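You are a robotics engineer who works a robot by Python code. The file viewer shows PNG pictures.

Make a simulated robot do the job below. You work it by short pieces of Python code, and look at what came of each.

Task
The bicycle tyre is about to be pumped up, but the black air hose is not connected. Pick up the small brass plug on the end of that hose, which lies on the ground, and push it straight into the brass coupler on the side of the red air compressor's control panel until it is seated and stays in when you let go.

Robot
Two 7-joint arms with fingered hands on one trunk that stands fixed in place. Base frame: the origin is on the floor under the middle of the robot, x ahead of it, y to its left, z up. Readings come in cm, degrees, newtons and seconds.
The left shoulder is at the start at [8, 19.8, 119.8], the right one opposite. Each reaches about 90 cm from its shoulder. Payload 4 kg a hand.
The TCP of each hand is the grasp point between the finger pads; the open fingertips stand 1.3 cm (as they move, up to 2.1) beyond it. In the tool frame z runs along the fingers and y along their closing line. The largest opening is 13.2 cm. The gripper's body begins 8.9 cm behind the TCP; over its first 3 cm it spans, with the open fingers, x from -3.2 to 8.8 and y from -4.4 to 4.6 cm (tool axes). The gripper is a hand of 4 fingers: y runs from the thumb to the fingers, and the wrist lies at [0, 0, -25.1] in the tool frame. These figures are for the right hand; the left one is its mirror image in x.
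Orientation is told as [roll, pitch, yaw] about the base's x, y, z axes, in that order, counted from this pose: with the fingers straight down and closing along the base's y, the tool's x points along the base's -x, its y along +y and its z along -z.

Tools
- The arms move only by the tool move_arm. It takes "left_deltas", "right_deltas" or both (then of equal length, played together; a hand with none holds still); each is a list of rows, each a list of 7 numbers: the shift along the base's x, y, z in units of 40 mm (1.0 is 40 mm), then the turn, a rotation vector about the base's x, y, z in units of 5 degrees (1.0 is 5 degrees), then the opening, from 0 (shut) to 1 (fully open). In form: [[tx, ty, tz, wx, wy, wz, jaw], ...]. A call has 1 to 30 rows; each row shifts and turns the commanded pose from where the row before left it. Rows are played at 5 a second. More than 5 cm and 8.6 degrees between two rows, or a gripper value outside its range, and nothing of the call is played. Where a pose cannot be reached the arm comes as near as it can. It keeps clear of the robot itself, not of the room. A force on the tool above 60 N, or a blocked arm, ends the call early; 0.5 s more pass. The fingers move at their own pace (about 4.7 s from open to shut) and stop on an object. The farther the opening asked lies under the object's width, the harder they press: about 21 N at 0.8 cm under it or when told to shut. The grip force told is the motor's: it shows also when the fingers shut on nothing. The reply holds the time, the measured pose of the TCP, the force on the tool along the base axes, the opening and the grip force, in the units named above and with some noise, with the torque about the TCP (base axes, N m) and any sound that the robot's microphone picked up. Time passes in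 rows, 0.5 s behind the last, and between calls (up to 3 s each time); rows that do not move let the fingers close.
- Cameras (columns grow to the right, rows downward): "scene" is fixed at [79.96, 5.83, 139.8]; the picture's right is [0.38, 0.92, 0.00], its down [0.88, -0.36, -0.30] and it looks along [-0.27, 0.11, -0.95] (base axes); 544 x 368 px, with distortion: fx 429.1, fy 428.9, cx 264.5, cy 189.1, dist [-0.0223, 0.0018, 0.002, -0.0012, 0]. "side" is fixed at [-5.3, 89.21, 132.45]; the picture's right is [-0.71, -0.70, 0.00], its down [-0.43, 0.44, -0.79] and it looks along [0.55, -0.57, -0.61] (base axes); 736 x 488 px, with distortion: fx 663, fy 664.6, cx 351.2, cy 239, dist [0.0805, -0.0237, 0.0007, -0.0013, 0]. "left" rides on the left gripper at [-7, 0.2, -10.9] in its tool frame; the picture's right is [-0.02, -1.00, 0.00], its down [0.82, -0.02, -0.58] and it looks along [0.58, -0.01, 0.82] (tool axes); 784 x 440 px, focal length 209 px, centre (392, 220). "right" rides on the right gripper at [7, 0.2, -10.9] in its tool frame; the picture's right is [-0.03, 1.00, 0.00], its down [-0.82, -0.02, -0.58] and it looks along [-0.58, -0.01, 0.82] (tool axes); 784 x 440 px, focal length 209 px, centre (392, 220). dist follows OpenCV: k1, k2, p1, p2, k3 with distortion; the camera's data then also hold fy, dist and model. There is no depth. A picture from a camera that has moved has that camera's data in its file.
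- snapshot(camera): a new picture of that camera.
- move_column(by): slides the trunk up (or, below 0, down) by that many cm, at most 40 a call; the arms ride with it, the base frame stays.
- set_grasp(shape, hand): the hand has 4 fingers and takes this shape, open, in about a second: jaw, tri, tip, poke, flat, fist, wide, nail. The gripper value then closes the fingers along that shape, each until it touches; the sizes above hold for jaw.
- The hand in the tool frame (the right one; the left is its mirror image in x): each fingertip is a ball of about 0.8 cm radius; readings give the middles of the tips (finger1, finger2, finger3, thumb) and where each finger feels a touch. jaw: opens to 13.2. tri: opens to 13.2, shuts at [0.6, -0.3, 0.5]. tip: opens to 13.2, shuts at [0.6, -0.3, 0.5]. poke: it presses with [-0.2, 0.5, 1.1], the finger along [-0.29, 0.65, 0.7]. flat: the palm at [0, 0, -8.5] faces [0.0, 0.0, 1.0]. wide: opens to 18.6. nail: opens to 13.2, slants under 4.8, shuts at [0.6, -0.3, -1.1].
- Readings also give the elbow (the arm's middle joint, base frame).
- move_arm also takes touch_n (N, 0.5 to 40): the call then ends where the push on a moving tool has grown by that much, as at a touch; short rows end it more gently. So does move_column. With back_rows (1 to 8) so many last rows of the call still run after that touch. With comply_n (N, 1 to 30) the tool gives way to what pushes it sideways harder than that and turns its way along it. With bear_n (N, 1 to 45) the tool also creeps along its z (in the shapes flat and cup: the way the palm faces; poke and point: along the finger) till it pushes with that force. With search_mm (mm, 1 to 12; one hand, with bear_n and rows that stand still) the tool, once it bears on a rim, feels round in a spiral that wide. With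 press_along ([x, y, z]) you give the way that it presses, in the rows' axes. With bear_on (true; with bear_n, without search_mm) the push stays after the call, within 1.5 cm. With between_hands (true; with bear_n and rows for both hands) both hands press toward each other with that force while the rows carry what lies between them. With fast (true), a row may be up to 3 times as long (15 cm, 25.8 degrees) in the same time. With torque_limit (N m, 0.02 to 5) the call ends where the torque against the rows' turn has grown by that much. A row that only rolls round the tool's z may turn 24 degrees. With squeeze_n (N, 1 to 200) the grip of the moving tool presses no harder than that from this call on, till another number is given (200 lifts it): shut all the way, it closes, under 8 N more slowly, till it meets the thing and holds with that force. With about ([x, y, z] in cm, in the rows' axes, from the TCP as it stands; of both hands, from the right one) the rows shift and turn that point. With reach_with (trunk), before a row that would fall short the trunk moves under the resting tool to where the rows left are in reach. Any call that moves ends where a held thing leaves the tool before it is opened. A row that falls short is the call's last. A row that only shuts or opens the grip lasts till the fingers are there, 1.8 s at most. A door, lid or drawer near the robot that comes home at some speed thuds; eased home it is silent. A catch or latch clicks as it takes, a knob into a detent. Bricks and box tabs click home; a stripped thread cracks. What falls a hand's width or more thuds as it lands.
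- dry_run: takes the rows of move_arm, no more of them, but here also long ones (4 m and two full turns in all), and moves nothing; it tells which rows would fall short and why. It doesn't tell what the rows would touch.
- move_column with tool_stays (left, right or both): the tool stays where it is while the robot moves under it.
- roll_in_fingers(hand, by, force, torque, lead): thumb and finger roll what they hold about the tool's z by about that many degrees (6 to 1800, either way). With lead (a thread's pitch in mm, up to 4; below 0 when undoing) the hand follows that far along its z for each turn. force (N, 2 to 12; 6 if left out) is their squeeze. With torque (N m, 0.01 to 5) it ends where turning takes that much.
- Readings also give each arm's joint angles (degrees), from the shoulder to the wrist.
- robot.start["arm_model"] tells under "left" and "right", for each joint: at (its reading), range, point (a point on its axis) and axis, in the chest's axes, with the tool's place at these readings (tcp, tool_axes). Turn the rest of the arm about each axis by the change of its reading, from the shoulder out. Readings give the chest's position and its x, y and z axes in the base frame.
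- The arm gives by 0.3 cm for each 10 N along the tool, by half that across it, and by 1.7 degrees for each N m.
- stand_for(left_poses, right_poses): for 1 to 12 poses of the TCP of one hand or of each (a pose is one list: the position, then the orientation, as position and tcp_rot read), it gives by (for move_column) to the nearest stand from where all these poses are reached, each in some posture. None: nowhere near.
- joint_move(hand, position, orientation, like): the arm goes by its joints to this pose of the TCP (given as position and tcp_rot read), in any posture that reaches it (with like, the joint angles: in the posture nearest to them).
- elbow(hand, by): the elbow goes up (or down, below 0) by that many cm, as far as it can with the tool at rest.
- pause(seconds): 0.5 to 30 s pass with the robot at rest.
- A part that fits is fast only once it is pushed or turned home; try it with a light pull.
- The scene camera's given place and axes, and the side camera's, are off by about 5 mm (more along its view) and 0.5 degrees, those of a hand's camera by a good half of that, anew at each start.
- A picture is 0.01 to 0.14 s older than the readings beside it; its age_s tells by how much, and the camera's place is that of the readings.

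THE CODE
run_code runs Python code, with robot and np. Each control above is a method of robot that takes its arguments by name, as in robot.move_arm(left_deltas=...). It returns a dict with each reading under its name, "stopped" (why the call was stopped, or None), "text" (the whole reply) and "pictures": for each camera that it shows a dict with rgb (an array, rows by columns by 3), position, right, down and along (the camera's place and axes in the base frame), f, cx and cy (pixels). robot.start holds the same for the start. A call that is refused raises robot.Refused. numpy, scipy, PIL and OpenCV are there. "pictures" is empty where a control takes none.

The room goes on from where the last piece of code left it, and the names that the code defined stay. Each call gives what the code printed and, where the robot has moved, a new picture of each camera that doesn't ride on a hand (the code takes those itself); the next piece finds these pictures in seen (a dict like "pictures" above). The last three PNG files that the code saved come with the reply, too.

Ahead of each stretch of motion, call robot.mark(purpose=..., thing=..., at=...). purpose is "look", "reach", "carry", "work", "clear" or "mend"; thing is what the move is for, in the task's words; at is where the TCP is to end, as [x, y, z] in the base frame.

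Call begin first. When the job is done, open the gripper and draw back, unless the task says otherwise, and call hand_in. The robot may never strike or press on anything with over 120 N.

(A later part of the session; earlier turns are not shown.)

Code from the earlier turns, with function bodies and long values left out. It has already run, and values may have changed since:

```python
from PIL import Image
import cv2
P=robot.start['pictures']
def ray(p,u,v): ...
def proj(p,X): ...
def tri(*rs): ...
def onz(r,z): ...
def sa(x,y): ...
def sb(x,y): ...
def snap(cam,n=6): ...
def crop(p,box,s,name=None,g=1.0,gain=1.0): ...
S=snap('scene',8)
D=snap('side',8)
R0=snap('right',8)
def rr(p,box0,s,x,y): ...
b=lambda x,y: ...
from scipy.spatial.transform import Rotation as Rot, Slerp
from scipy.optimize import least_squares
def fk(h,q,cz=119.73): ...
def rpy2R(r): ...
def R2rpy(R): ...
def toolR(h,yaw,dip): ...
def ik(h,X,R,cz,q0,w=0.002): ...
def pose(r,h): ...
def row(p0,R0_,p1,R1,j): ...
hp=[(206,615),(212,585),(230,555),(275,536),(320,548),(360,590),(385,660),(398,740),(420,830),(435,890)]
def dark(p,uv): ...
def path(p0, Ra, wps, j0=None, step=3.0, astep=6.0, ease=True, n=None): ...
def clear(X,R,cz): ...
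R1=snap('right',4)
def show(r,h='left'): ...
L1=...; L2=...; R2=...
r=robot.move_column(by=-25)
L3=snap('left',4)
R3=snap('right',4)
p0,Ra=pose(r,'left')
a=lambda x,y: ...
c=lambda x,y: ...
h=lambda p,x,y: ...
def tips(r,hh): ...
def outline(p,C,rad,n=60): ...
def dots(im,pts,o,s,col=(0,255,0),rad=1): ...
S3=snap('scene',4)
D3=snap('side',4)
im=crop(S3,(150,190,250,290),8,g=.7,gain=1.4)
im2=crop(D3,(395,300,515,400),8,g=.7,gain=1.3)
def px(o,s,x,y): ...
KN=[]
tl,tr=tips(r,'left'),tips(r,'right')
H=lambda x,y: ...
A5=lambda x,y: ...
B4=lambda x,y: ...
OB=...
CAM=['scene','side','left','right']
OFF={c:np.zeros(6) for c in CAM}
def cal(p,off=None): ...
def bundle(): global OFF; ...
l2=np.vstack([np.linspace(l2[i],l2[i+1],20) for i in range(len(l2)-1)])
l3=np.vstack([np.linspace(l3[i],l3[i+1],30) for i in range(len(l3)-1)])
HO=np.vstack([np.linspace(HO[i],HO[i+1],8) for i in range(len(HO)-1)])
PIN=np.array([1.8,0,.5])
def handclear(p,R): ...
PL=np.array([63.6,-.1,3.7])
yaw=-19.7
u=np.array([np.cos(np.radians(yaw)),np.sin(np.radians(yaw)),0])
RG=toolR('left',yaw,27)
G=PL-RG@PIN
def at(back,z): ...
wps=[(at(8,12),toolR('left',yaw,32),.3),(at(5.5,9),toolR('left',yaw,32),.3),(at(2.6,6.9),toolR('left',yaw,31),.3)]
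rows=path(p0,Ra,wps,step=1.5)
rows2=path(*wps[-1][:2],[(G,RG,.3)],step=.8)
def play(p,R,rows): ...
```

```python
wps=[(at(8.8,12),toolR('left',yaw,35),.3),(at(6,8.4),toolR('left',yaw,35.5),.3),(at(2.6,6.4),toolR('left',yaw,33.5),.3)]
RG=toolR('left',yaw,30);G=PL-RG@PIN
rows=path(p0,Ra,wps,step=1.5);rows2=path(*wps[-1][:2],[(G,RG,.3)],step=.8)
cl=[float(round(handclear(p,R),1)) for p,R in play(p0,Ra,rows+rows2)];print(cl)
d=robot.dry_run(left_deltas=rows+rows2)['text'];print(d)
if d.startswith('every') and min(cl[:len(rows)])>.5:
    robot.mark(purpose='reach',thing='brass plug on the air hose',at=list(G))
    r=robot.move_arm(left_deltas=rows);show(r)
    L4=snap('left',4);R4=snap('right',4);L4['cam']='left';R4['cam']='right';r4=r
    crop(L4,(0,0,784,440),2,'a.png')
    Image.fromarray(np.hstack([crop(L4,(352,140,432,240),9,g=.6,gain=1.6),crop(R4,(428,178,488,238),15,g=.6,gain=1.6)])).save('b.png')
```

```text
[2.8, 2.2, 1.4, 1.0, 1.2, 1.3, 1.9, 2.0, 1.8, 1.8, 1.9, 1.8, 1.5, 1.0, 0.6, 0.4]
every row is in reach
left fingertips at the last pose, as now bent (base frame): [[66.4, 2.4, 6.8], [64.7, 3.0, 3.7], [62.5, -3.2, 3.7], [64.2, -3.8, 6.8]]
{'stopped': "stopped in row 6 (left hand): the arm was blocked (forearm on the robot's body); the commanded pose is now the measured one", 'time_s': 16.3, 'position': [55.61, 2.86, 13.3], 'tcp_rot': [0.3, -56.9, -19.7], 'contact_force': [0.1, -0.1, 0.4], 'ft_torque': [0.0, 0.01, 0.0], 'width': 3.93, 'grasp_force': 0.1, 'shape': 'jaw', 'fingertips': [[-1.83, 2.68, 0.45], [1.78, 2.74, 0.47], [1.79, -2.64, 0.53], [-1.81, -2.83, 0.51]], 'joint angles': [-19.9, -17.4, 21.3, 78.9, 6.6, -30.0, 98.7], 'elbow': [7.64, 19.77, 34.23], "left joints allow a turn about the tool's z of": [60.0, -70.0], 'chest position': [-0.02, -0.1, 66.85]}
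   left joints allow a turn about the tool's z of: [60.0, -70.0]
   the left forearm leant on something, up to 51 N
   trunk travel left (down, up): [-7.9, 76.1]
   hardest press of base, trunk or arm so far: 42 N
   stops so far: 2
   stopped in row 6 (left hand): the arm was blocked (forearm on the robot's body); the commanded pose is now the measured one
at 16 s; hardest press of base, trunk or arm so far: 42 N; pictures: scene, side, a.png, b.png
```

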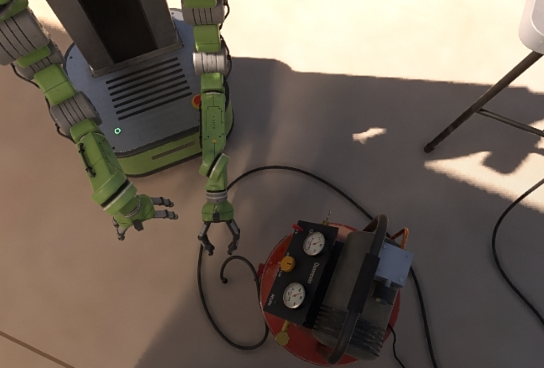

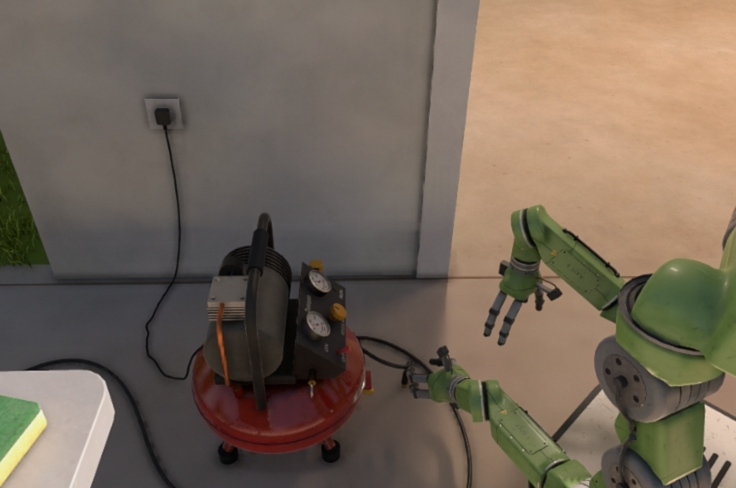

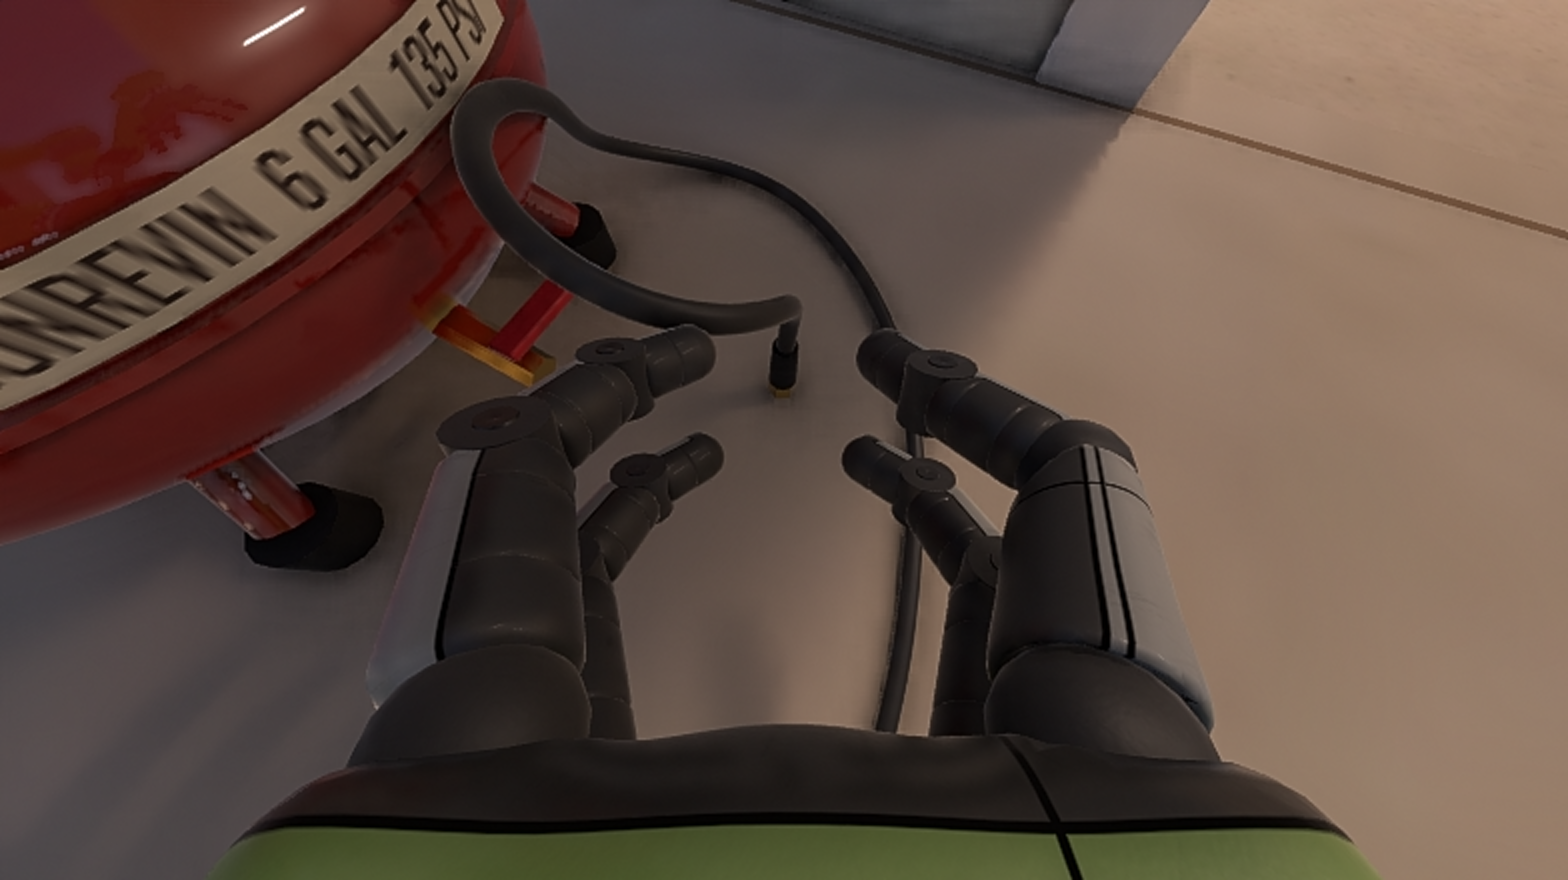

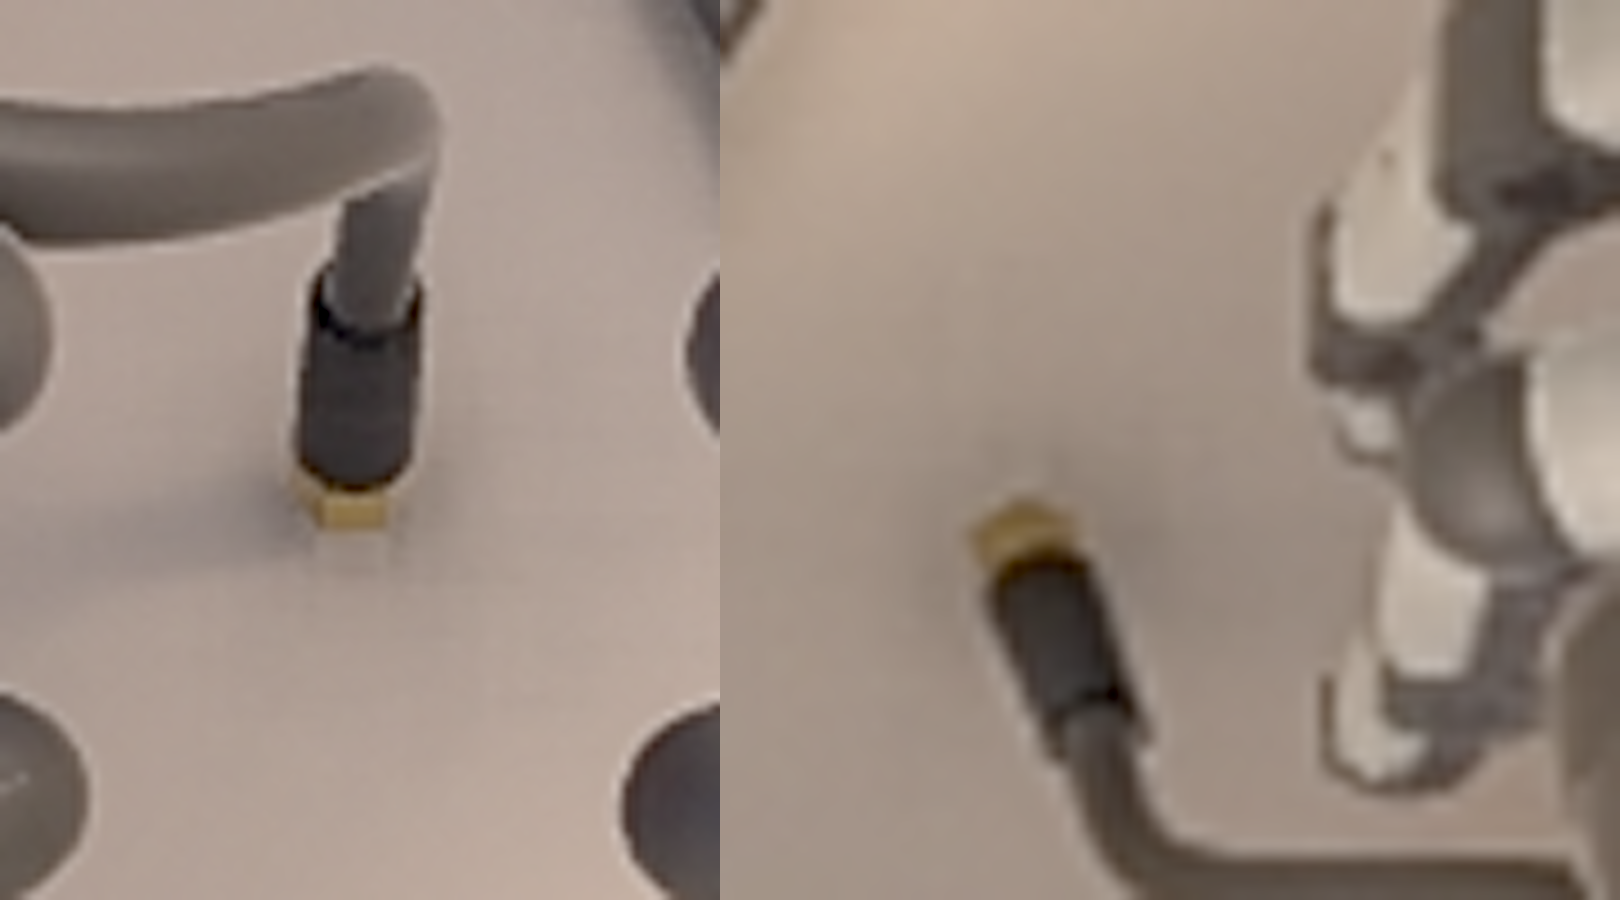

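```python
Sc,Dc=cal(S),cal(D)
print('estop',tri(ray(Sc,199,101),ray(Dc,575,483)),'led',tri(ray(Sc,117.5,131),ray(Dc,641,404)))
crop(S,(50,0,250,190),5,'a.png',g=.8)
print(fk('left',np.array(r['left_joint angles']),66.85)[2].round(1))
for i,(p,R_) in enumerate(play(p0,Ra,rows)): print(i+1,p.round(1),(p-25.1*R_[:,2]).round(1),dict(clear(p,R_,66.85)).get(15))
p1,Rb=pose(r,'left');print('now',clear(p1,Rb,66.85))
print('before',clear(p0,Ra,66.85))
```

```text
estop (array([14.64, 12.56, 25.71]), [0.05, 0.05]) led (array([ 14.46, -12.77,  25.  ]), [0.08, 0.08])
[[ 8.1 19.8 76.9]
 [ 8.1 19.8 66.9]
 [ 3.4 21.5 50.8]
 [ 7.8 19.9 34.3]
 [16.5 16.8 29.6]
 [35.9  9.8 27. ]
 [41.4  7.8 23.2]]
1 [55.3  2.1 16.5] [34.6  9.2 28.9] 6.5
2 [55.3  2.3 15.7] [34.8  9.4 28.4] 6.3
3 [55.3  2.6 14.5] [35.2  9.7 27.8] 5.9
4 [55.3  2.8 13. ] [35.6  9.8 27. ] 5.5
5 [55.4  2.8 11.4] [36.1  9.8 25.9] 5.0
6 [56.5  2.5  9.8] [37.2  9.4 24.3] 4.5
7 [57.8  2.   8.5] [38.6  8.8 23.1] 4.4
8 [59.   1.6  7.6] [39.6  8.5 21.9] 4.4
9 [59.9  1.2  7. ] [40.4  8.2 21.1] 4.6
10 [60.6  1.   6.6] [41.   8.  20.6] 4.9
11 [61.2  0.8  6.4] [41.4  7.8 20.3] 5.1
now [(-25, 5.2), (-15, 5.1), (-5, 5.1), (5, 5.3), (15, 5.5), (25, 5.9), (35, 6.4), (45, 7.0), (55, 7.7), (65, 8.5)]
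before [(-25, 6.4), (-15, 6.3), (-5, 6.4), (5, 6.5), (15, 6.7), (25, 7.1), (35, 7.5), (45, 8.1), (55, 8.7), (65, 9.4)]
at 16 s; hardest press of base, trunk or arm so far: 42 N; pictures: a.png
```

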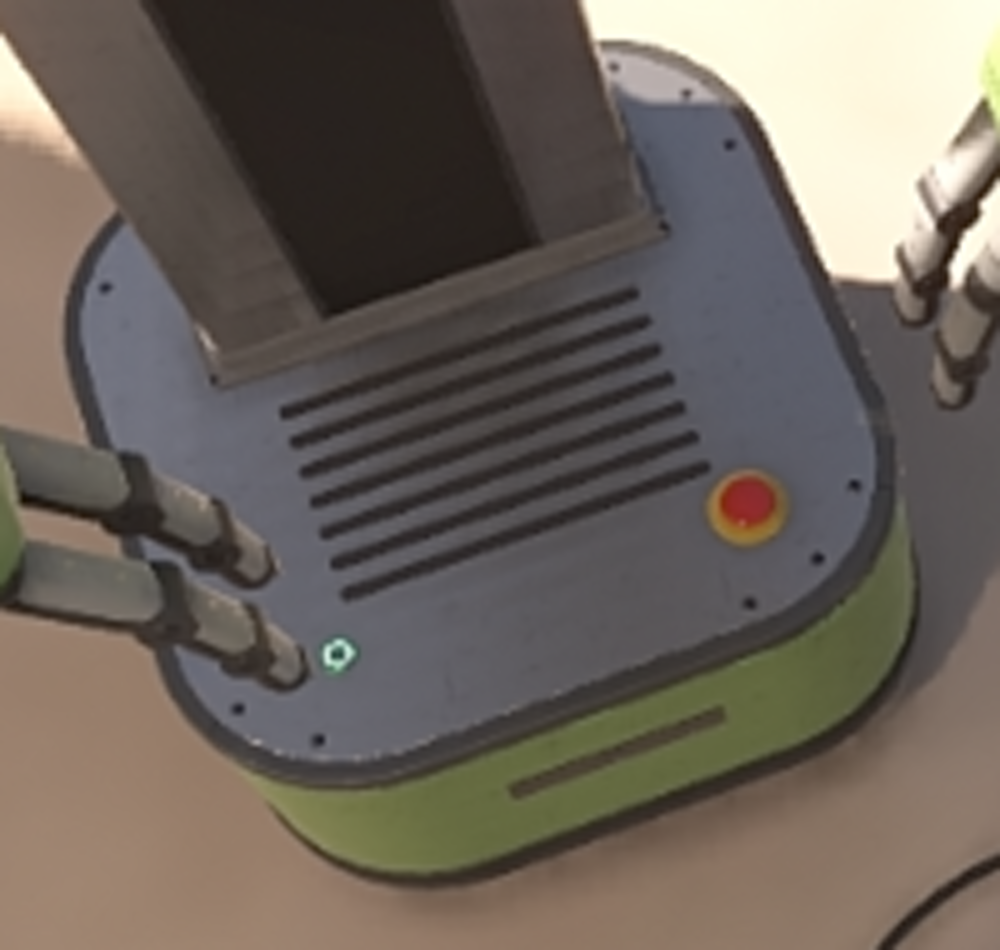

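```python
print([onz(ray(Sc,*px((50,0),5,*xy)),25) for xy in [(400,770),(560,715),(760,640),(845,580),(890,490),(870,380)]])
def gap(q,cz):
    pts=fk('left',q,cz)[2];seg=np.vstack([np.linspace(pts[i],pts[i+1],40) for i in (3,4)])
    return float(np.hypot(np.maximum(seg[:,0]-22.5,0),np.maximum(seg[:,2]-25,0)).min()),float(pts[3][2]-25)
def clear2(X,R,cz,q3s=(-10,5,20,35)):
    W=np.array(X)-25.1*R[:,2];out=[]
    for q3 in q3s:
        s=least_squares(lambda v:fk('left',np.array([v[0],v[1],q3,v[2],0,0,0]),cz)[2][5]-W,[-20,5,55],bounds=([-107,-66,2],[107,124,147]))
        out.append(None if np.linalg.norm(s.fun)>.05 else round(gap(np.array([s.x[0],s.x[1],q3,s.x[2],0,0,0]),cz)[0],1))
    return out,round(float(np.linalg.norm(W-[8.07,19.8,cz])),1)
print('now',gap(np.array(r['left_joint angles']),66.85))
for cz in [70,71,72,73,74]:
    print('cz',cz,'now',clear2(p1,Rb,cz))
    for dip in [30,33,36,39,42]:
        R_=toolR('left',yaw,dip);G_=PL-R_@PIN
        print('  ',dip,'grasp',clear2(G_,R_,cz),'hose',round(handclear(G_,R_),1),'| mid',clear2(at(6,8.4),R_,cz),round(handclear(at(6,8.4),R_),1))
```

```text
[array([ 22.71, -11.51,  25.  ]), array([22.93, -1.93, 25.  ]), array([22.82, 10.4 , 25.  ]), array([21.04, 16.37, 25.  ]), array([16.44, 20.96, 25.  ]), array([ 8.9 , 22.52, 25.  ])]
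now (3.7238074074661256, 9.34559813210371)
cz 70 now ([4.5, 4.7, 5.1, 5.8], 52.1)
   30 grasp ([8.9, 10.3, None, None], 64.2) hose 0.4 | mid ([2.6, 2.8, 3.5, 4.6], 58.2) 1.8
   33 grasp ([8.8, 9.7, None, None], 63.8) hose -0.2 | mid ([3.2, 3.5, 4.1, 5.2], 57.6) 1.9
   36 grasp ([9.1, 9.8, None, None], 63.5) hose -0.5 | mid ([3.8, 4.1, 4.7, 5.8], 57.1) 1.9
   39 grasp ([9.7, 10.3, 12.9, None], 63.2) hose -0.5 | mid ([4.5, 4.7, 5.4, 6.4], 56.7) 2.0
   42 grasp ([10.3, 10.9, 13.2, None], 63.1) hose -0.5 | mid ([5.1, 5.3, 6.0, 7.1], 56.4) 1.9
cz 71 now ([5.0, 5.1, 5.6, 6.3], 52.9)
   30 grasp ([None, None, None, None], 65.0) hose 0.4 | mid ([3.3, 3.5, 4.2, 5.4], 59.0) 1.8
   33 grasp ([11.4, None, None, None], 64.6) hose -0.2 | mid ([3.9, 4.1, 4.8, 5.9], 58.4) 1.9
   36 grasp ([11.0, 12.7, None, None], 64.2) hose -0.5 | mid ([4.5, 4.8, 5.4, 6.5], 57.9) 1.9
   39 grasp ([11.3, 12.3, None, None], 64.0) hose -0.5 | mid ([5.1, 5.4, 6.1, 7.2], 57.5) 2.0
   42 grasp ([11.9, 12.8, None, None], 63.9) hose -0.5 | mid ([5.8, 6.0, 6.7, 7.8], 57.2) 1.9
cz 72 now ([5.4, 5.6, 6.0, 6.7], 53.8)
   30 grasp ([None, None, None, None], 65.8) hose 0.4 | mid ([4.0, 4.2, 4.9, 6.3], 59.9) 1.8
   33 grasp ([None, None, None, None], 65.4) hose -0.2 | mid ([4.5, 4.8, 5.5, 6.7], 59.3) 1.9
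   36 grasp ([None, None, None, None], 65.0) hose -0.5 | mid ([5.2, 5.4, 6.1, 7.3], 58.8) 1.9
   39 grasp ([None, None, None, None], 64.8) hose -0.5 | mid ([5.8, 6.1, 6.8, 7.9], 58.4) 2.0
   42 grasp ([14.9, None, None, None], 64.6) hose -0.5 | mid ([6.5, 6.7, 7.4, 8.6], 58.0) 1.9
cz 73 now ([5.9, 6.1, 6.5, 7.2], 54.6)
   30 grasp ([None, None, None, None], 66.6) hose 0.4 | mid ([4.7, 5.0, 5.8, 7.3], 60.7) 1.8
   33 grasp ([None, None, None, None], 66.2) hose -0.2 | mid ([5.3, 5.5, 6.3, 7.6], 60.1) 1.9
   36 grasp ([None, None, None, None], 65.8) hose -0.5 | mid ([5.9, 6.1, 6.9, 8.1], 59.6) 1.9
   39 grasp ([None, None, None, None], 65.6) hose -0.5 | mid ([6.5, 6.8, 7.5, 8.8], 59.2) 2.0
   42 grasp ([None, None, None, None], 65.4) hose -0.5 | mid ([7.2, 7.5, 8.2, 9.4], 58.9) 1.9
cz 74 now ([6.3, 6.5, 6.9, 7.6], 55.5)
   30 grasp ([None, None, None, None], 67.5) hose 0.4 | mid ([5.5, 5.8, 6.7, 8.7], 61.6) 1.8
   33 grasp ([None, None, None, None], 67.0) hose -0.2 | mid ([6.0, 6.3, 7.1, 8.7], 61.0) 1.9
   36 grasp ([None, None, None, None], 66.6) hose -0.5 | mid ([6.6, 6.9, 7.7, 9.1], 60.4) 1.9
   39 grasp ([None, None, None, None], 66.4) hose -0.5 | mid ([7.2, 7.5, 8.3, 9.6], 60.0) 2.0
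   42 grasp ([None, None, None, None], 66.2) hose -0.5 | mid ([7.9, 8.2, 9.0, 10.3], 59.7) 1.9
at 16 s; hardest press of base, trunk or arm so far: 42 N; pictures: none, as the robot has not moved
```

```python
cz=69.6;ps=p1+[0,0,2.75]
RG=toolR('left',yaw,29.5);G=PL-RG@PIN
def ev(spec,verbose=False):
    wps=[(at(b,z),toolR('left',yaw,dp),.3) for b,z,dp in spec]
    rows=path(ps,Rb,wps,step=1.3,astep=4);rows2=path(*wps[-1][:2],[(G,RG,.3)],step=.8,astep=2)
    out=[]
    for p,R_ in play(ps,Rb,rows+rows2):
        c=clear2(p,R_,cz,(5,));out.append((c[0][0],float(round(handclear(p,R_),1)),c[1],float(round((p+R_@PIN)[2],1))))
    return out
for spec in [[(8.6,12.5,42),(7.5,8.3,48),(4.8,6.5,43),(2.2,6,36)],[(8.2,12.5,41),(6.8,8.8,45),(4.3,7,40),(2.0,6.2,34.5)]]:
    print(ev(spec))
```

```text
[(6.0, 1.6, 49.7, 13.8), (6.0, 1.2, 50.0, 13.2), (6.0, 0.8, 50.4, 12.3), (6.0, 0.6, 51.0, 11.2), (5.8, 0.9, 52.0, 9.9), (5.6, 1.7, 53.4, 8.3), (5.7, 2.5, 54.8, 6.8), (5.4, 2.8, 56.4, 5.8), (5.4, 2.5, 57.9, 5.0), (5.4, 2.2, 58.9, 4.6), (5.5, 1.9, 59.8, 4.4), (5.6, 1.8, 60.5, 4.3), (5.8, 1.6, 61.0, 4.2), (6.0, 1.4, 61.4, 4.2), (6.7, 1.0, 62.4, 4.0), (8.0, 0.6, 63.4, 3.8), (9.0, 0.4, 63.9, 3.7)]
[(5.9, 1.6, 49.8, 13.8), (5.9, 1.1, 50.2, 13.1), (5.9, 0.6, 50.7, 12.2), (5.9, 0.3, 51.5, 11.0), (5.6, 0.6, 52.7, 9.5), (5.4, 1.5, 54.3, 8.0), (5.3, 2.1, 55.8, 6.7), (5.1, 2.1, 57.5, 5.8), (5.1, 1.9, 58.8, 5.2), (5.3, 1.7, 59.8, 4.8), (5.5, 1.6, 60.6, 4.6), (5.7, 1.5, 61.1, 4.4), (6.0, 1.4, 61.6, 4.3), (6.7, 1.0, 62.5, 4.1), (8.0, 0.6, 63.5, 3.8), (9.0, 0.4, 63.9, 3.7)]
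at 16 s; hardest press of base, trunk or arm so far: 42 N; pictures: none, as the robot has not moved
```

```python
spec=[(8.8,12.5,44),(7.6,8.3,53),(4.6,6.5,47.5),(1.8,6.1,37.5)]
print(ev(spec))
robot.mark(purpose='mend',thing='forearm clear of the base',at=list(ps))
r=robot.move_column(by=2.8);show(r)
print(gap(np.array(r['left_joint angles']),r['chest position'][2]))
ps,Rb=pose(r,'left')
wps=[(at(b,z),toolR('left',yaw,dp),.3) for b,z,dp in spec]
rows=path(ps,Rb,wps,step=1.1,astep=3.5);rows2=path(*wps[-1][:2],[(G,RG,.3)],step=.8,astep=2)
print(len(rows),robot.dry_run(left_deltas=rows+rows2)['text'])
```

```text
[(6.0, 1.6, 49.7, 13.7), (6.1, 1.3, 49.9, 13.1), (6.2, 0.9, 50.3, 12.2), (6.3, 0.8, 50.9, 11.1), (6.2, 1.2, 52.0, 9.6), (6.3, 2.1, 53.6, 8.0), (6.5, 2.6, 55.2, 6.6), (6.3, 2.3, 56.8, 5.5), (6.4, 1.7, 58.2, 4.9), (6.3, 1.4, 59.1, 4.7), (6.2, 1.3, 59.9, 4.5), (6.3, 1.1, 60.5, 4.4), (6.4, 1.0, 60.9, 4.4), (6.4, 0.9, 61.3, 4.3), (6.7, 0.8, 61.9, 4.1), (7.4, 0.6, 62.8, 3.9), (8.3, 0.5, 63.6, 3.8), (9.0, 0.4, 63.9, 3.7)]
{'stopped': None, 'time_s': 17.3, 'position': [55.61, 2.88, 15.83], 'tcp_rot': [0.2, -56.6, -19.6], 'contact_force': [0.4, -1.5, 0.4], 'ft_torque': [0.0, 0.05, 0.0], 'width': 3.93, 'grasp_force': 0.1, 'shape': 'jaw', 'fingertips': [[-1.83, 2.68, 0.45], [1.78, 2.74, 0.47], [1.79, -2.64, 0.53], [-1.81, -2.83, 0.51]], 'joint angles': [-19.8, -17.6, 21.5, 78.8, 6.6, -30.1, 98.7], 'elbow': [7.7, 19.94, 37.51], 'chest position': [0.09, 0.06, 69.71]}
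   the left forearm leant on something, up to 25 N
   trunk travel left (down, up): [-10.7, 73.3]
   hardest press of base, trunk or arm so far: 42 N
   stops so far: 2
(6.54080375121729, 12.223154519273614)
16 every row is in reach
left fingertips at the last pose, as now bent (base frame): [[66.1, 1.7, 6.9], [64.4, 2.3, 3.8], [62.6, -2.8, 3.8], [64.3, -3.4, 6.9]]
at 17 s; hardest press of base, trunk or arm so far: 42 N; pictures: scene, side
```

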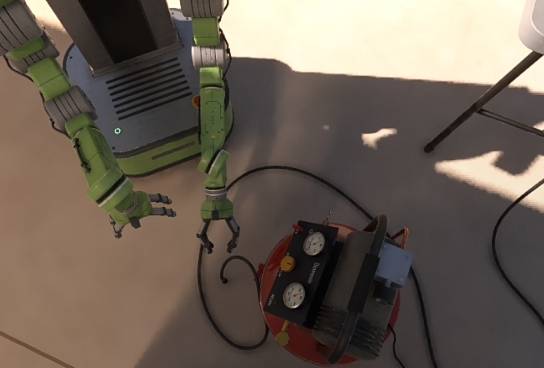

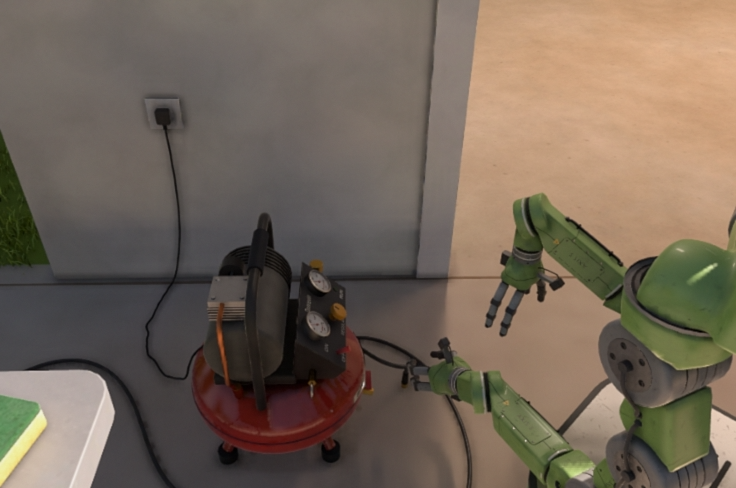

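```python
robot.mark(purpose='reach',thing='brass plug on the air hose',at=list(G))
r=robot.move_arm(left_deltas=rows);show(r)
print(gap(np.array(r['left_joint angles']),r['chest position'][2]),wps[-1][0])
def sn(c,n=4):
    p=snap(c,n);p['cam']=c;return p
L5=sn('left');R5=sn('right');r5=r
crop(L5,(0,0,784,440),2,'a.png')
Image.fromarray(np.hstack([crop(L5,(352,140,432,240),9,g=.6,gain=1.6),crop(R5,(428,188,488,248),15,g=.6,gain=1.6)])).save('b.png')
```

```text
{'stopped': None, 'time_s': 20.8, 'position': [61.77, 0.36, 6.16], 'tcp_rot': [-0.3, -52.4, -19.6], 'contact_force': [0.3, 0.1, 0.1], 'ft_torque': [-0.03, -0.03, 0.02], 'width': 3.93, 'grasp_force': 0.1, 'shape': 'jaw', 'fingertips': [[-1.81, 2.87, 0.51], [1.78, 2.8, 0.49], [1.79, -2.64, 0.53], [-1.81, -2.83, 0.51]], 'joint angles': [-19.7, 10.3, 6.9, 46.5, 4.5, -13.0, 92.2], 'elbow': [18.63, 15.8, 38.0], "left joints allow a turn about the tool's z of": [260.0, -80.0], 'chest position': [0.12, 0.05, 69.71]}
   left joints allow a turn about the tool's z of: [260.0, -80.0]
   trunk travel left (down, up): [-10.7, 73.3]
   hardest press of base, trunk or arm so far: 42 N
   stops so far: 2
(6.4912729454481735, 13.255351299035382) [61.90535302  0.50677147  6.1       ]
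at 21 s; hardest press of base, trunk or arm so far: 42 N; pictures: scene, side, a.png, b.png
```

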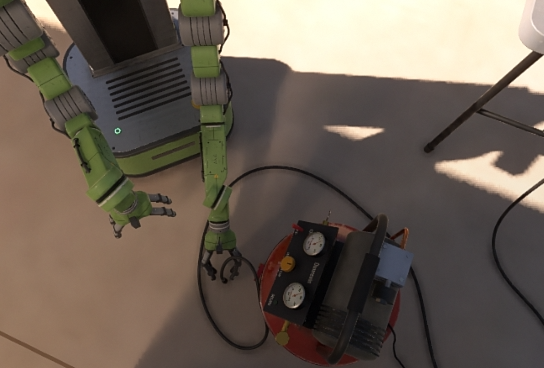

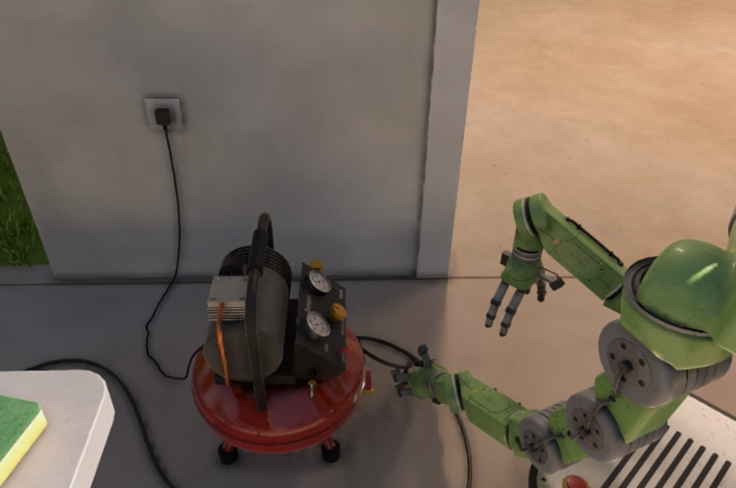

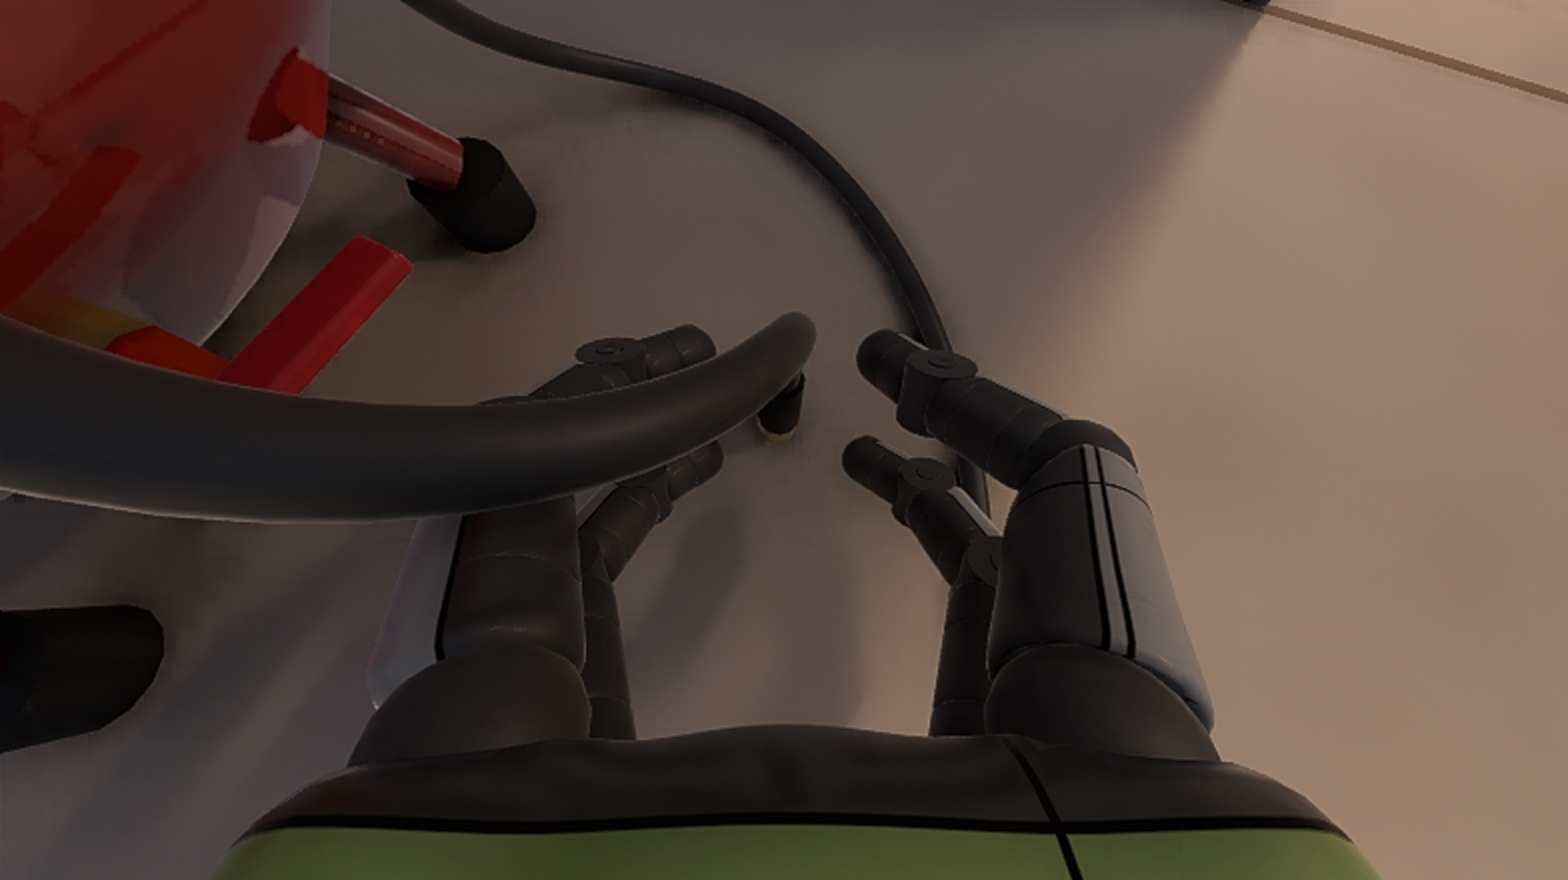

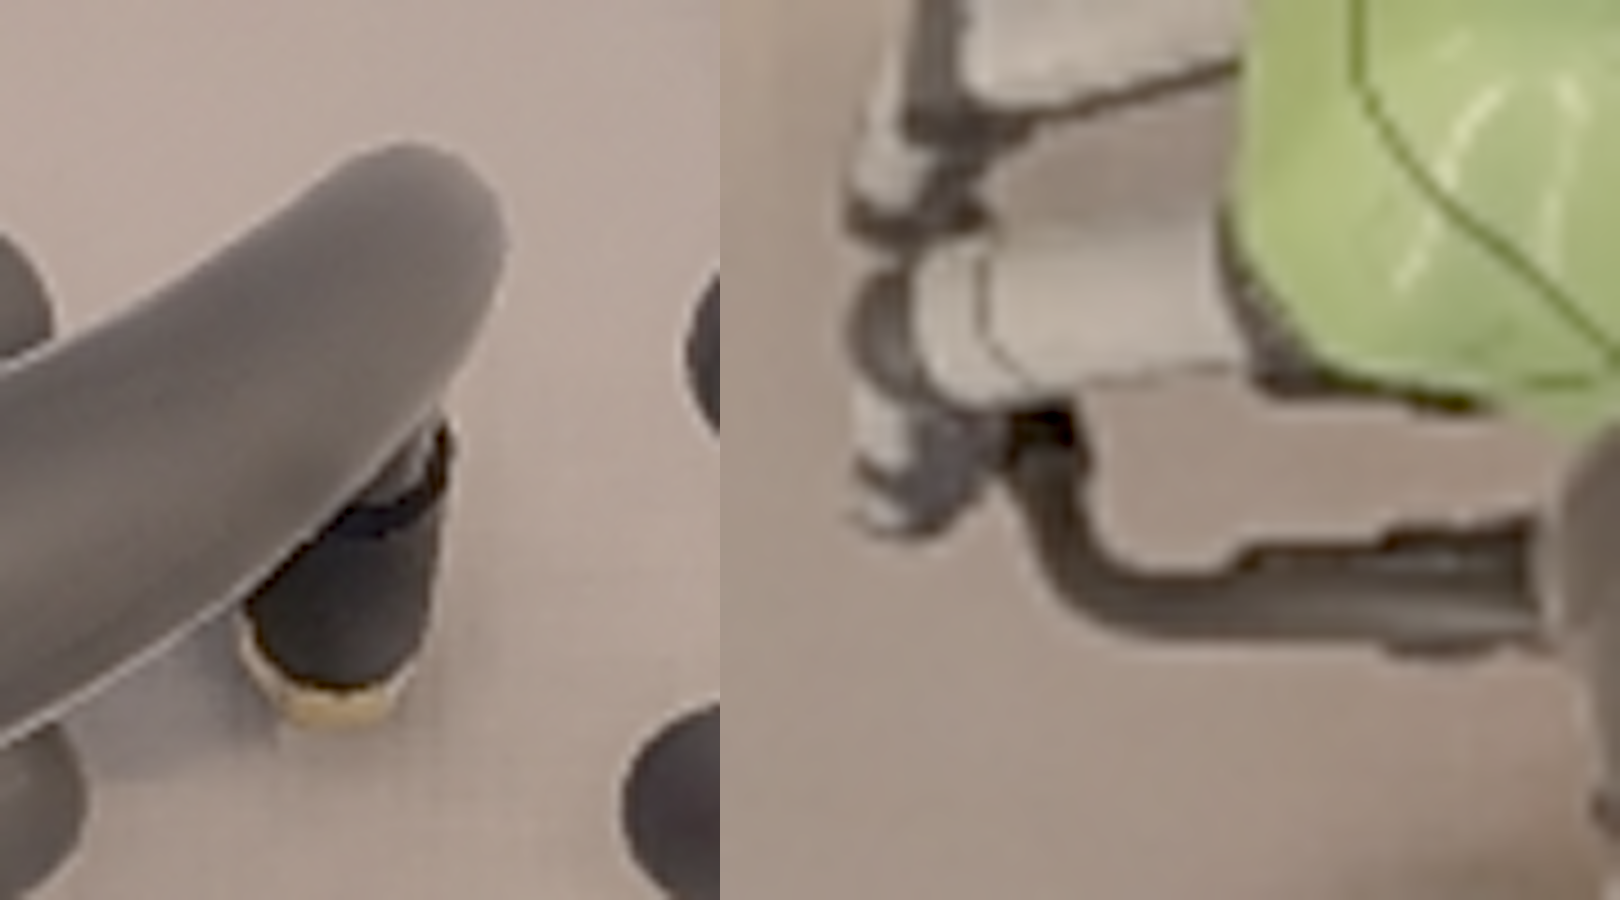

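```python
OB['boot top']+=[(L4,px((352,140),9,367,297)),(R4,px((428,178),15,378,733)),(L5,px((352,140),9,370,455))]
OB['boot bot']+=[(L4,px((352,140),9,355,440)),(R4,px((428,178),15,318,592)),(L5,px((352,140),9,338,605))]
OB['brass bot']+=[(L4,px((352,140),9,352,480)),(R4,px((428,178),15,303,540)),(L5,px((352,140),9,335,652))]
OB['_w1']+=[(L4,H(1133,109))];OB['_w2']+=[(L4,H(1036,80))]
PT=bundle()
for z in (0,1.2): print(onz(ray(cal(L5),*px((352,140),9,*([335,652] if z==0 else [338,605]))),z))
def ring(C,ax,rad,n=30):
    ax=np.array(ax,float)/np.linalg.norm(ax);e1=np.cross(ax,[1,.1,0]);e1/=np.linalg.norm(e1);e2=np.cross(ax,e1)
    return [np.array(C)+rad*(np.cos(t)*e1+np.sin(t)*e2) for t in np.linspace(0,2*np.pi,n,endpoint=False)]
ims=[]
for p in (L4,L5):
    im=crop(p,(367,160,417,230),14,g=.5,gain=1.8)
    for n_,rad in (('boot top',.65),('boot bot',.85),('brass bot',.85)): dots(im,[proj(cal(p),X) for X in ring(PT[n_],[0,0,1],rad)],(367,160),14)
    ims.append(im)
Image.fromarray(np.hstack(ims)).save('a.png')
```

```text
scene [-0.05  0.36  0.01  0.08  0.01  0.42]
side [ 0.25 -0.1  -0.16  0.06  0.2   0.64]
left [ 0.01  0.23  0.42 -0.03  0.12  0.58]
right [-0.12  0.11 -0.2   0.24  0.17 -0.17]
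boot top [63.5  -0.25  4.84] [0.6, 0.1, 0.3, 1.1, 0.3, 1.3]
boot bot [63.75 -0.17  1.03] [0.5, 0.1, 0.5, 0.2, 0.4, 0.2, 0.7]
brass bot [63.75 -0.14 -0.22] [0.5, 0.0, 0.3, 0.4, 0.2, 0.7]
coupler [85.04  9.04 32.85] [0.6, 0.3, 0.5, 0.7]
knob [69.38 16.93 33.62] [0.5, 0.5, 0.7, 1.0]
g1 [67.77 24.59 36.11] [0.1, 0.2, 0.1]
g2 [77.15 15.28 35.97] [0.5, 0.3, 0.3, 0.4]
c1 [59.82 24.82 28.75] [0.1, 0.0]
c2 [77.3   7.45 28.33] [0.4, 0.4, 2.2]
c3 [84.04 14.11 36.93] [2.3, 0.2, 0.7]
led [76.84 10.77 31.07] [0.1, 0.0]
_w1 [ 81.09 -40.64   0.06] [2.6, 1.0, 0.5, 1.0, 3.5, 1.0]
_w2 [ 87.76 -34.61  -0.05] [0.3, 0.4, 0.6, 0.4, 0.4, 0.5]
[0.5, 1.8, 1.8, 0.4, 1.1, 2.1, 0.3, 2.0, 1.8, 1.5, 0.7, 0.2, 0.3, 0.4, 0.5, 0.6, 0.1, 0.3]
[63.67 -0.17  0.  ]
[63.7 -0.2  1.2]
at 21 s; hardest press of base, trunk or arm so far: 42 N; pictures: a.png
```

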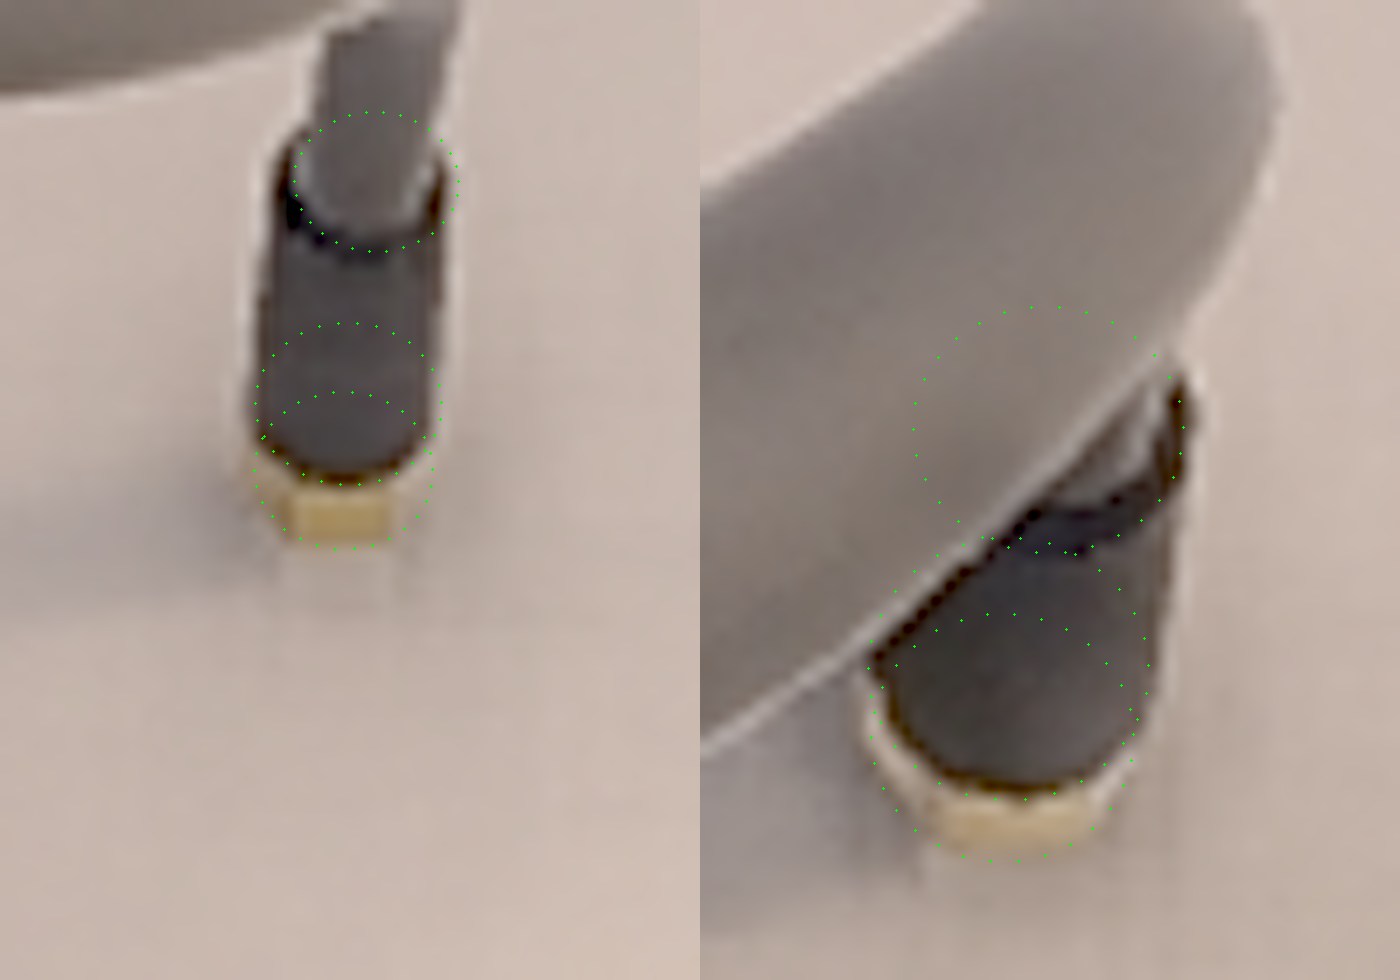

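```python
def meas(n=6,hh='left'):
    rs=[robot.snapshot(camera=hh) for i in range(n)]
    return np.mean([x[hh+'_position'] for x in rs],0),Rot.from_matrix([rpy2R(x[hh+'_tcp_rot']) for x in rs]).mean().as_matrix()
try: pm,Rm=meas()
except Exception as e: print(e);pm,Rm=pose(r,'left')
print(pm,R2rpy(Rm))
PL=np.array([63.64,-.2,3.55]);RG=toolR('left',yaw,31);G=PL-RG@PIN
rows=path(pm,Rm,[(G,RG,.23)],step=.6,astep=1.6)
d=robot.dry_run(left_deltas=rows)['text'];print(d)
if d.startswith('every'):
    robot.mark(purpose='reach',thing='brass plug on the air hose',at=list(G))
    r=robot.move_arm(left_deltas=rows);show(r)
    L6=sn('left');R6=sn('right');r6=r
    print(tips(r,'left').round(2),tips(r,'left')[1:3].mean(0))
    im=crop(L6,(342,160,442,270),9,g=.6,gain=1.6)
    for n_,rad in (('boot top',.65),('boot bot',.85),('brass bot',.85)): dots(im,[proj(cal(L6),X) for X in ring(PT[n_],[0,0,1],rad)],(342,160),9)
    for C in tips(r,'left'): dots(im,outline(cal(L6),C,.8),(342,160),9,(255,0,0))
    Image.fromarray(im).save('a.png')
```

```text
'left_position'
[61.77  0.36  6.16] [ -0.3 -52.4 -19.6]
every row is in reach
left fingertips at the last pose, as now bent (base frame): [[66.4, 1.9, 6.7], [64.6, 2.5, 3.6], [62.8, -2.7, 3.6], [64.5, -3.4, 6.7]]
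{'stopped': None, 'time_s': 22.8, 'position': [64.25, -0.31, 5.48], 'tcp_rot': [0.6, -59.1, -20.2], 'contact_force': [0.1, 0.0, 0.5], 'ft_torque': [0.0, 0.0, 0.0], 'width': 3.08, 'grasp_force': 0.1, 'shape': 'jaw', 'fingertips': [[-1.8, 2.34, 0.47], [1.84, 2.27, 0.56], [1.84, -2.34, 0.49], [-1.86, -2.29, 0.53]], 'joint angles': [-19.8, 23.8, -3.0, 31.6, 0.1, 7.9, 85.8], 'elbow': [23.27, 14.1, 39.84], "left joints allow a turn about the tool's z of": [260.0, -90.0], 'chest position': [0.13, 0.04, 69.71]}
   left joints allow a turn about the tool's z of: [260.0, -90.0]
   trunk travel left (down, up): [-10.7, 73.3]
   hardest press of base, trunk or arm so far: 42 N
   stops so far: 2
[[66.29  1.44  6.8 ]
 [64.58  1.99  3.63]
 [62.97 -2.33  3.64]
 [64.8  -2.95  6.79]] [63.77606471 -0.16705956  3.63137798]
at 23 s; hardest press of base, trunk or arm so far: 42 N; pictures: scene, side, a.png
```

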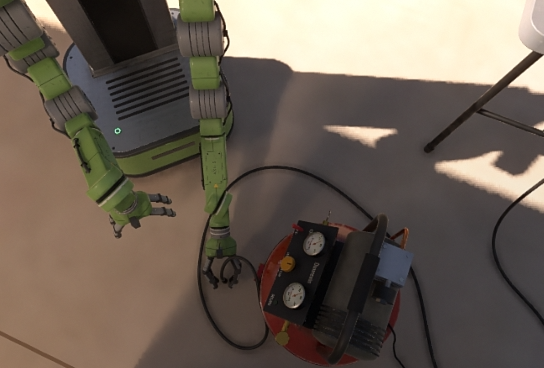

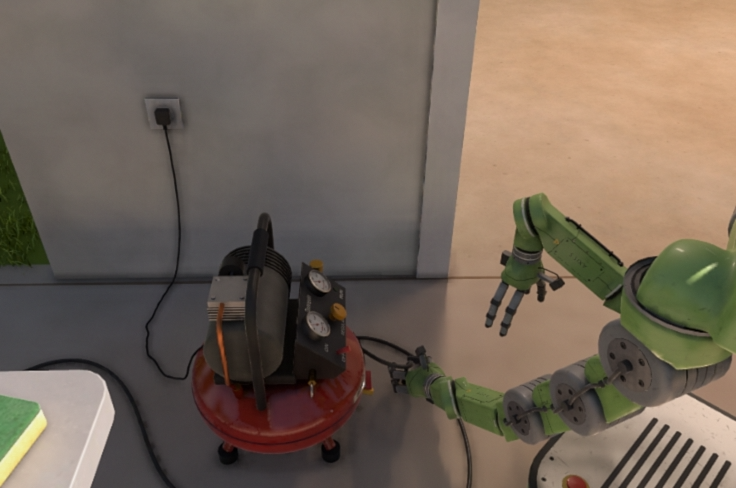

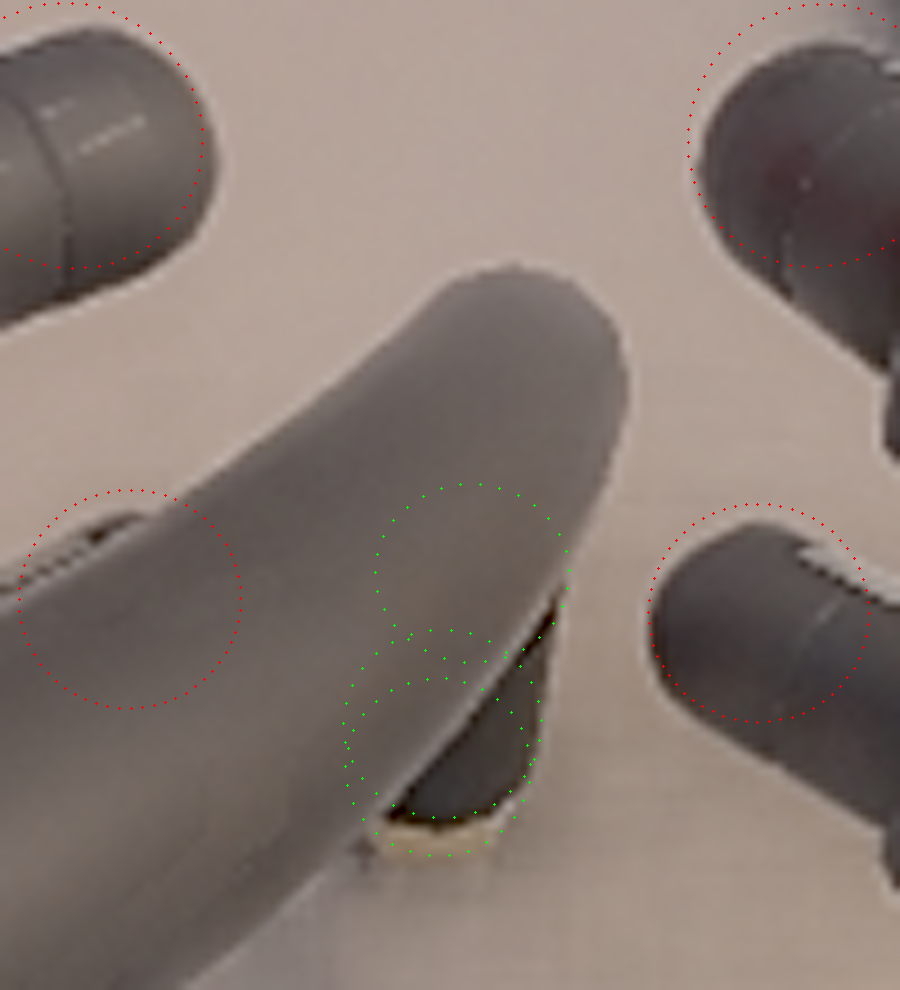

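```python
robot.mark(purpose='reach',thing='brass plug on the air hose',at=list(G))
dv=-.11*RG[:,1]
r=robot.move_arm(left_deltas=[[*(dv/4),0,0,0,.23],[0,0,0,0,0,0,.23],[0,0,0,0,0,0,0],[0,0,0,0,0,0,0]],squeeze_n=6);show(r)
def look(r,nm='a.png'):
    L=sn('left');R=sn('right');c=proj(cal(R),pose(r,'left')[0]).astype(int)
    c=np.clip(c,30,[750,405])
    Image.fromarray(np.hstack([crop(L,(342,160,442,270),9,g=.6,gain=1.6),crop(R,(c[0]-24,c[1]-30,c[0]+24,c[1]+25),18,g=.6,gain=1.6)])).save(nm)
    return L,R
L7,R7=look(r);r7=r
```

```text
{'stopped': None, 'time_s': 25.2, 'position': [64.21, -0.35, 5.46], 'tcp_rot': [0.6, -59.0, -20.2], 'contact_force': [0.1, -0.3, -0.4], 'mean force': [0.07, 0.0, -0.05], 'ft_torque': [0.03, -0.02, 0.0], 'width': 0.21, 'grasp_force': 2.6, 'shape': 'jaw', 'fingertips': [[-1.74, 0.78, 0.5], [1.71, 1.5, 0.39], [1.83, -1.36, 0.5], [-1.75, -0.36, 0.46]], 'touch': [None, [1.99, 0.78, 0.38], [1.88, -0.82, 0.24], None], 'joint angles': [-19.9, 23.8, -3.0, 31.5, 0.9, 7.9, 85.0], 'elbow': [23.14, 14.13, 39.9], "left joints allow a turn about the tool's z of": [260.0, -90.0], 'chest position': [0.13, 0.04, 69.71]}
   left joints allow a turn about the tool's z of: [260.0, -90.0]
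   trunk travel left (down, up): [-10.7, 73.3]
   hardest press of base, trunk or arm so far: 42 N
   stops so far: 2
at 25 s; hardest press of base, trunk or arm so far: 42 N; pictures: scene, side, a.png
```

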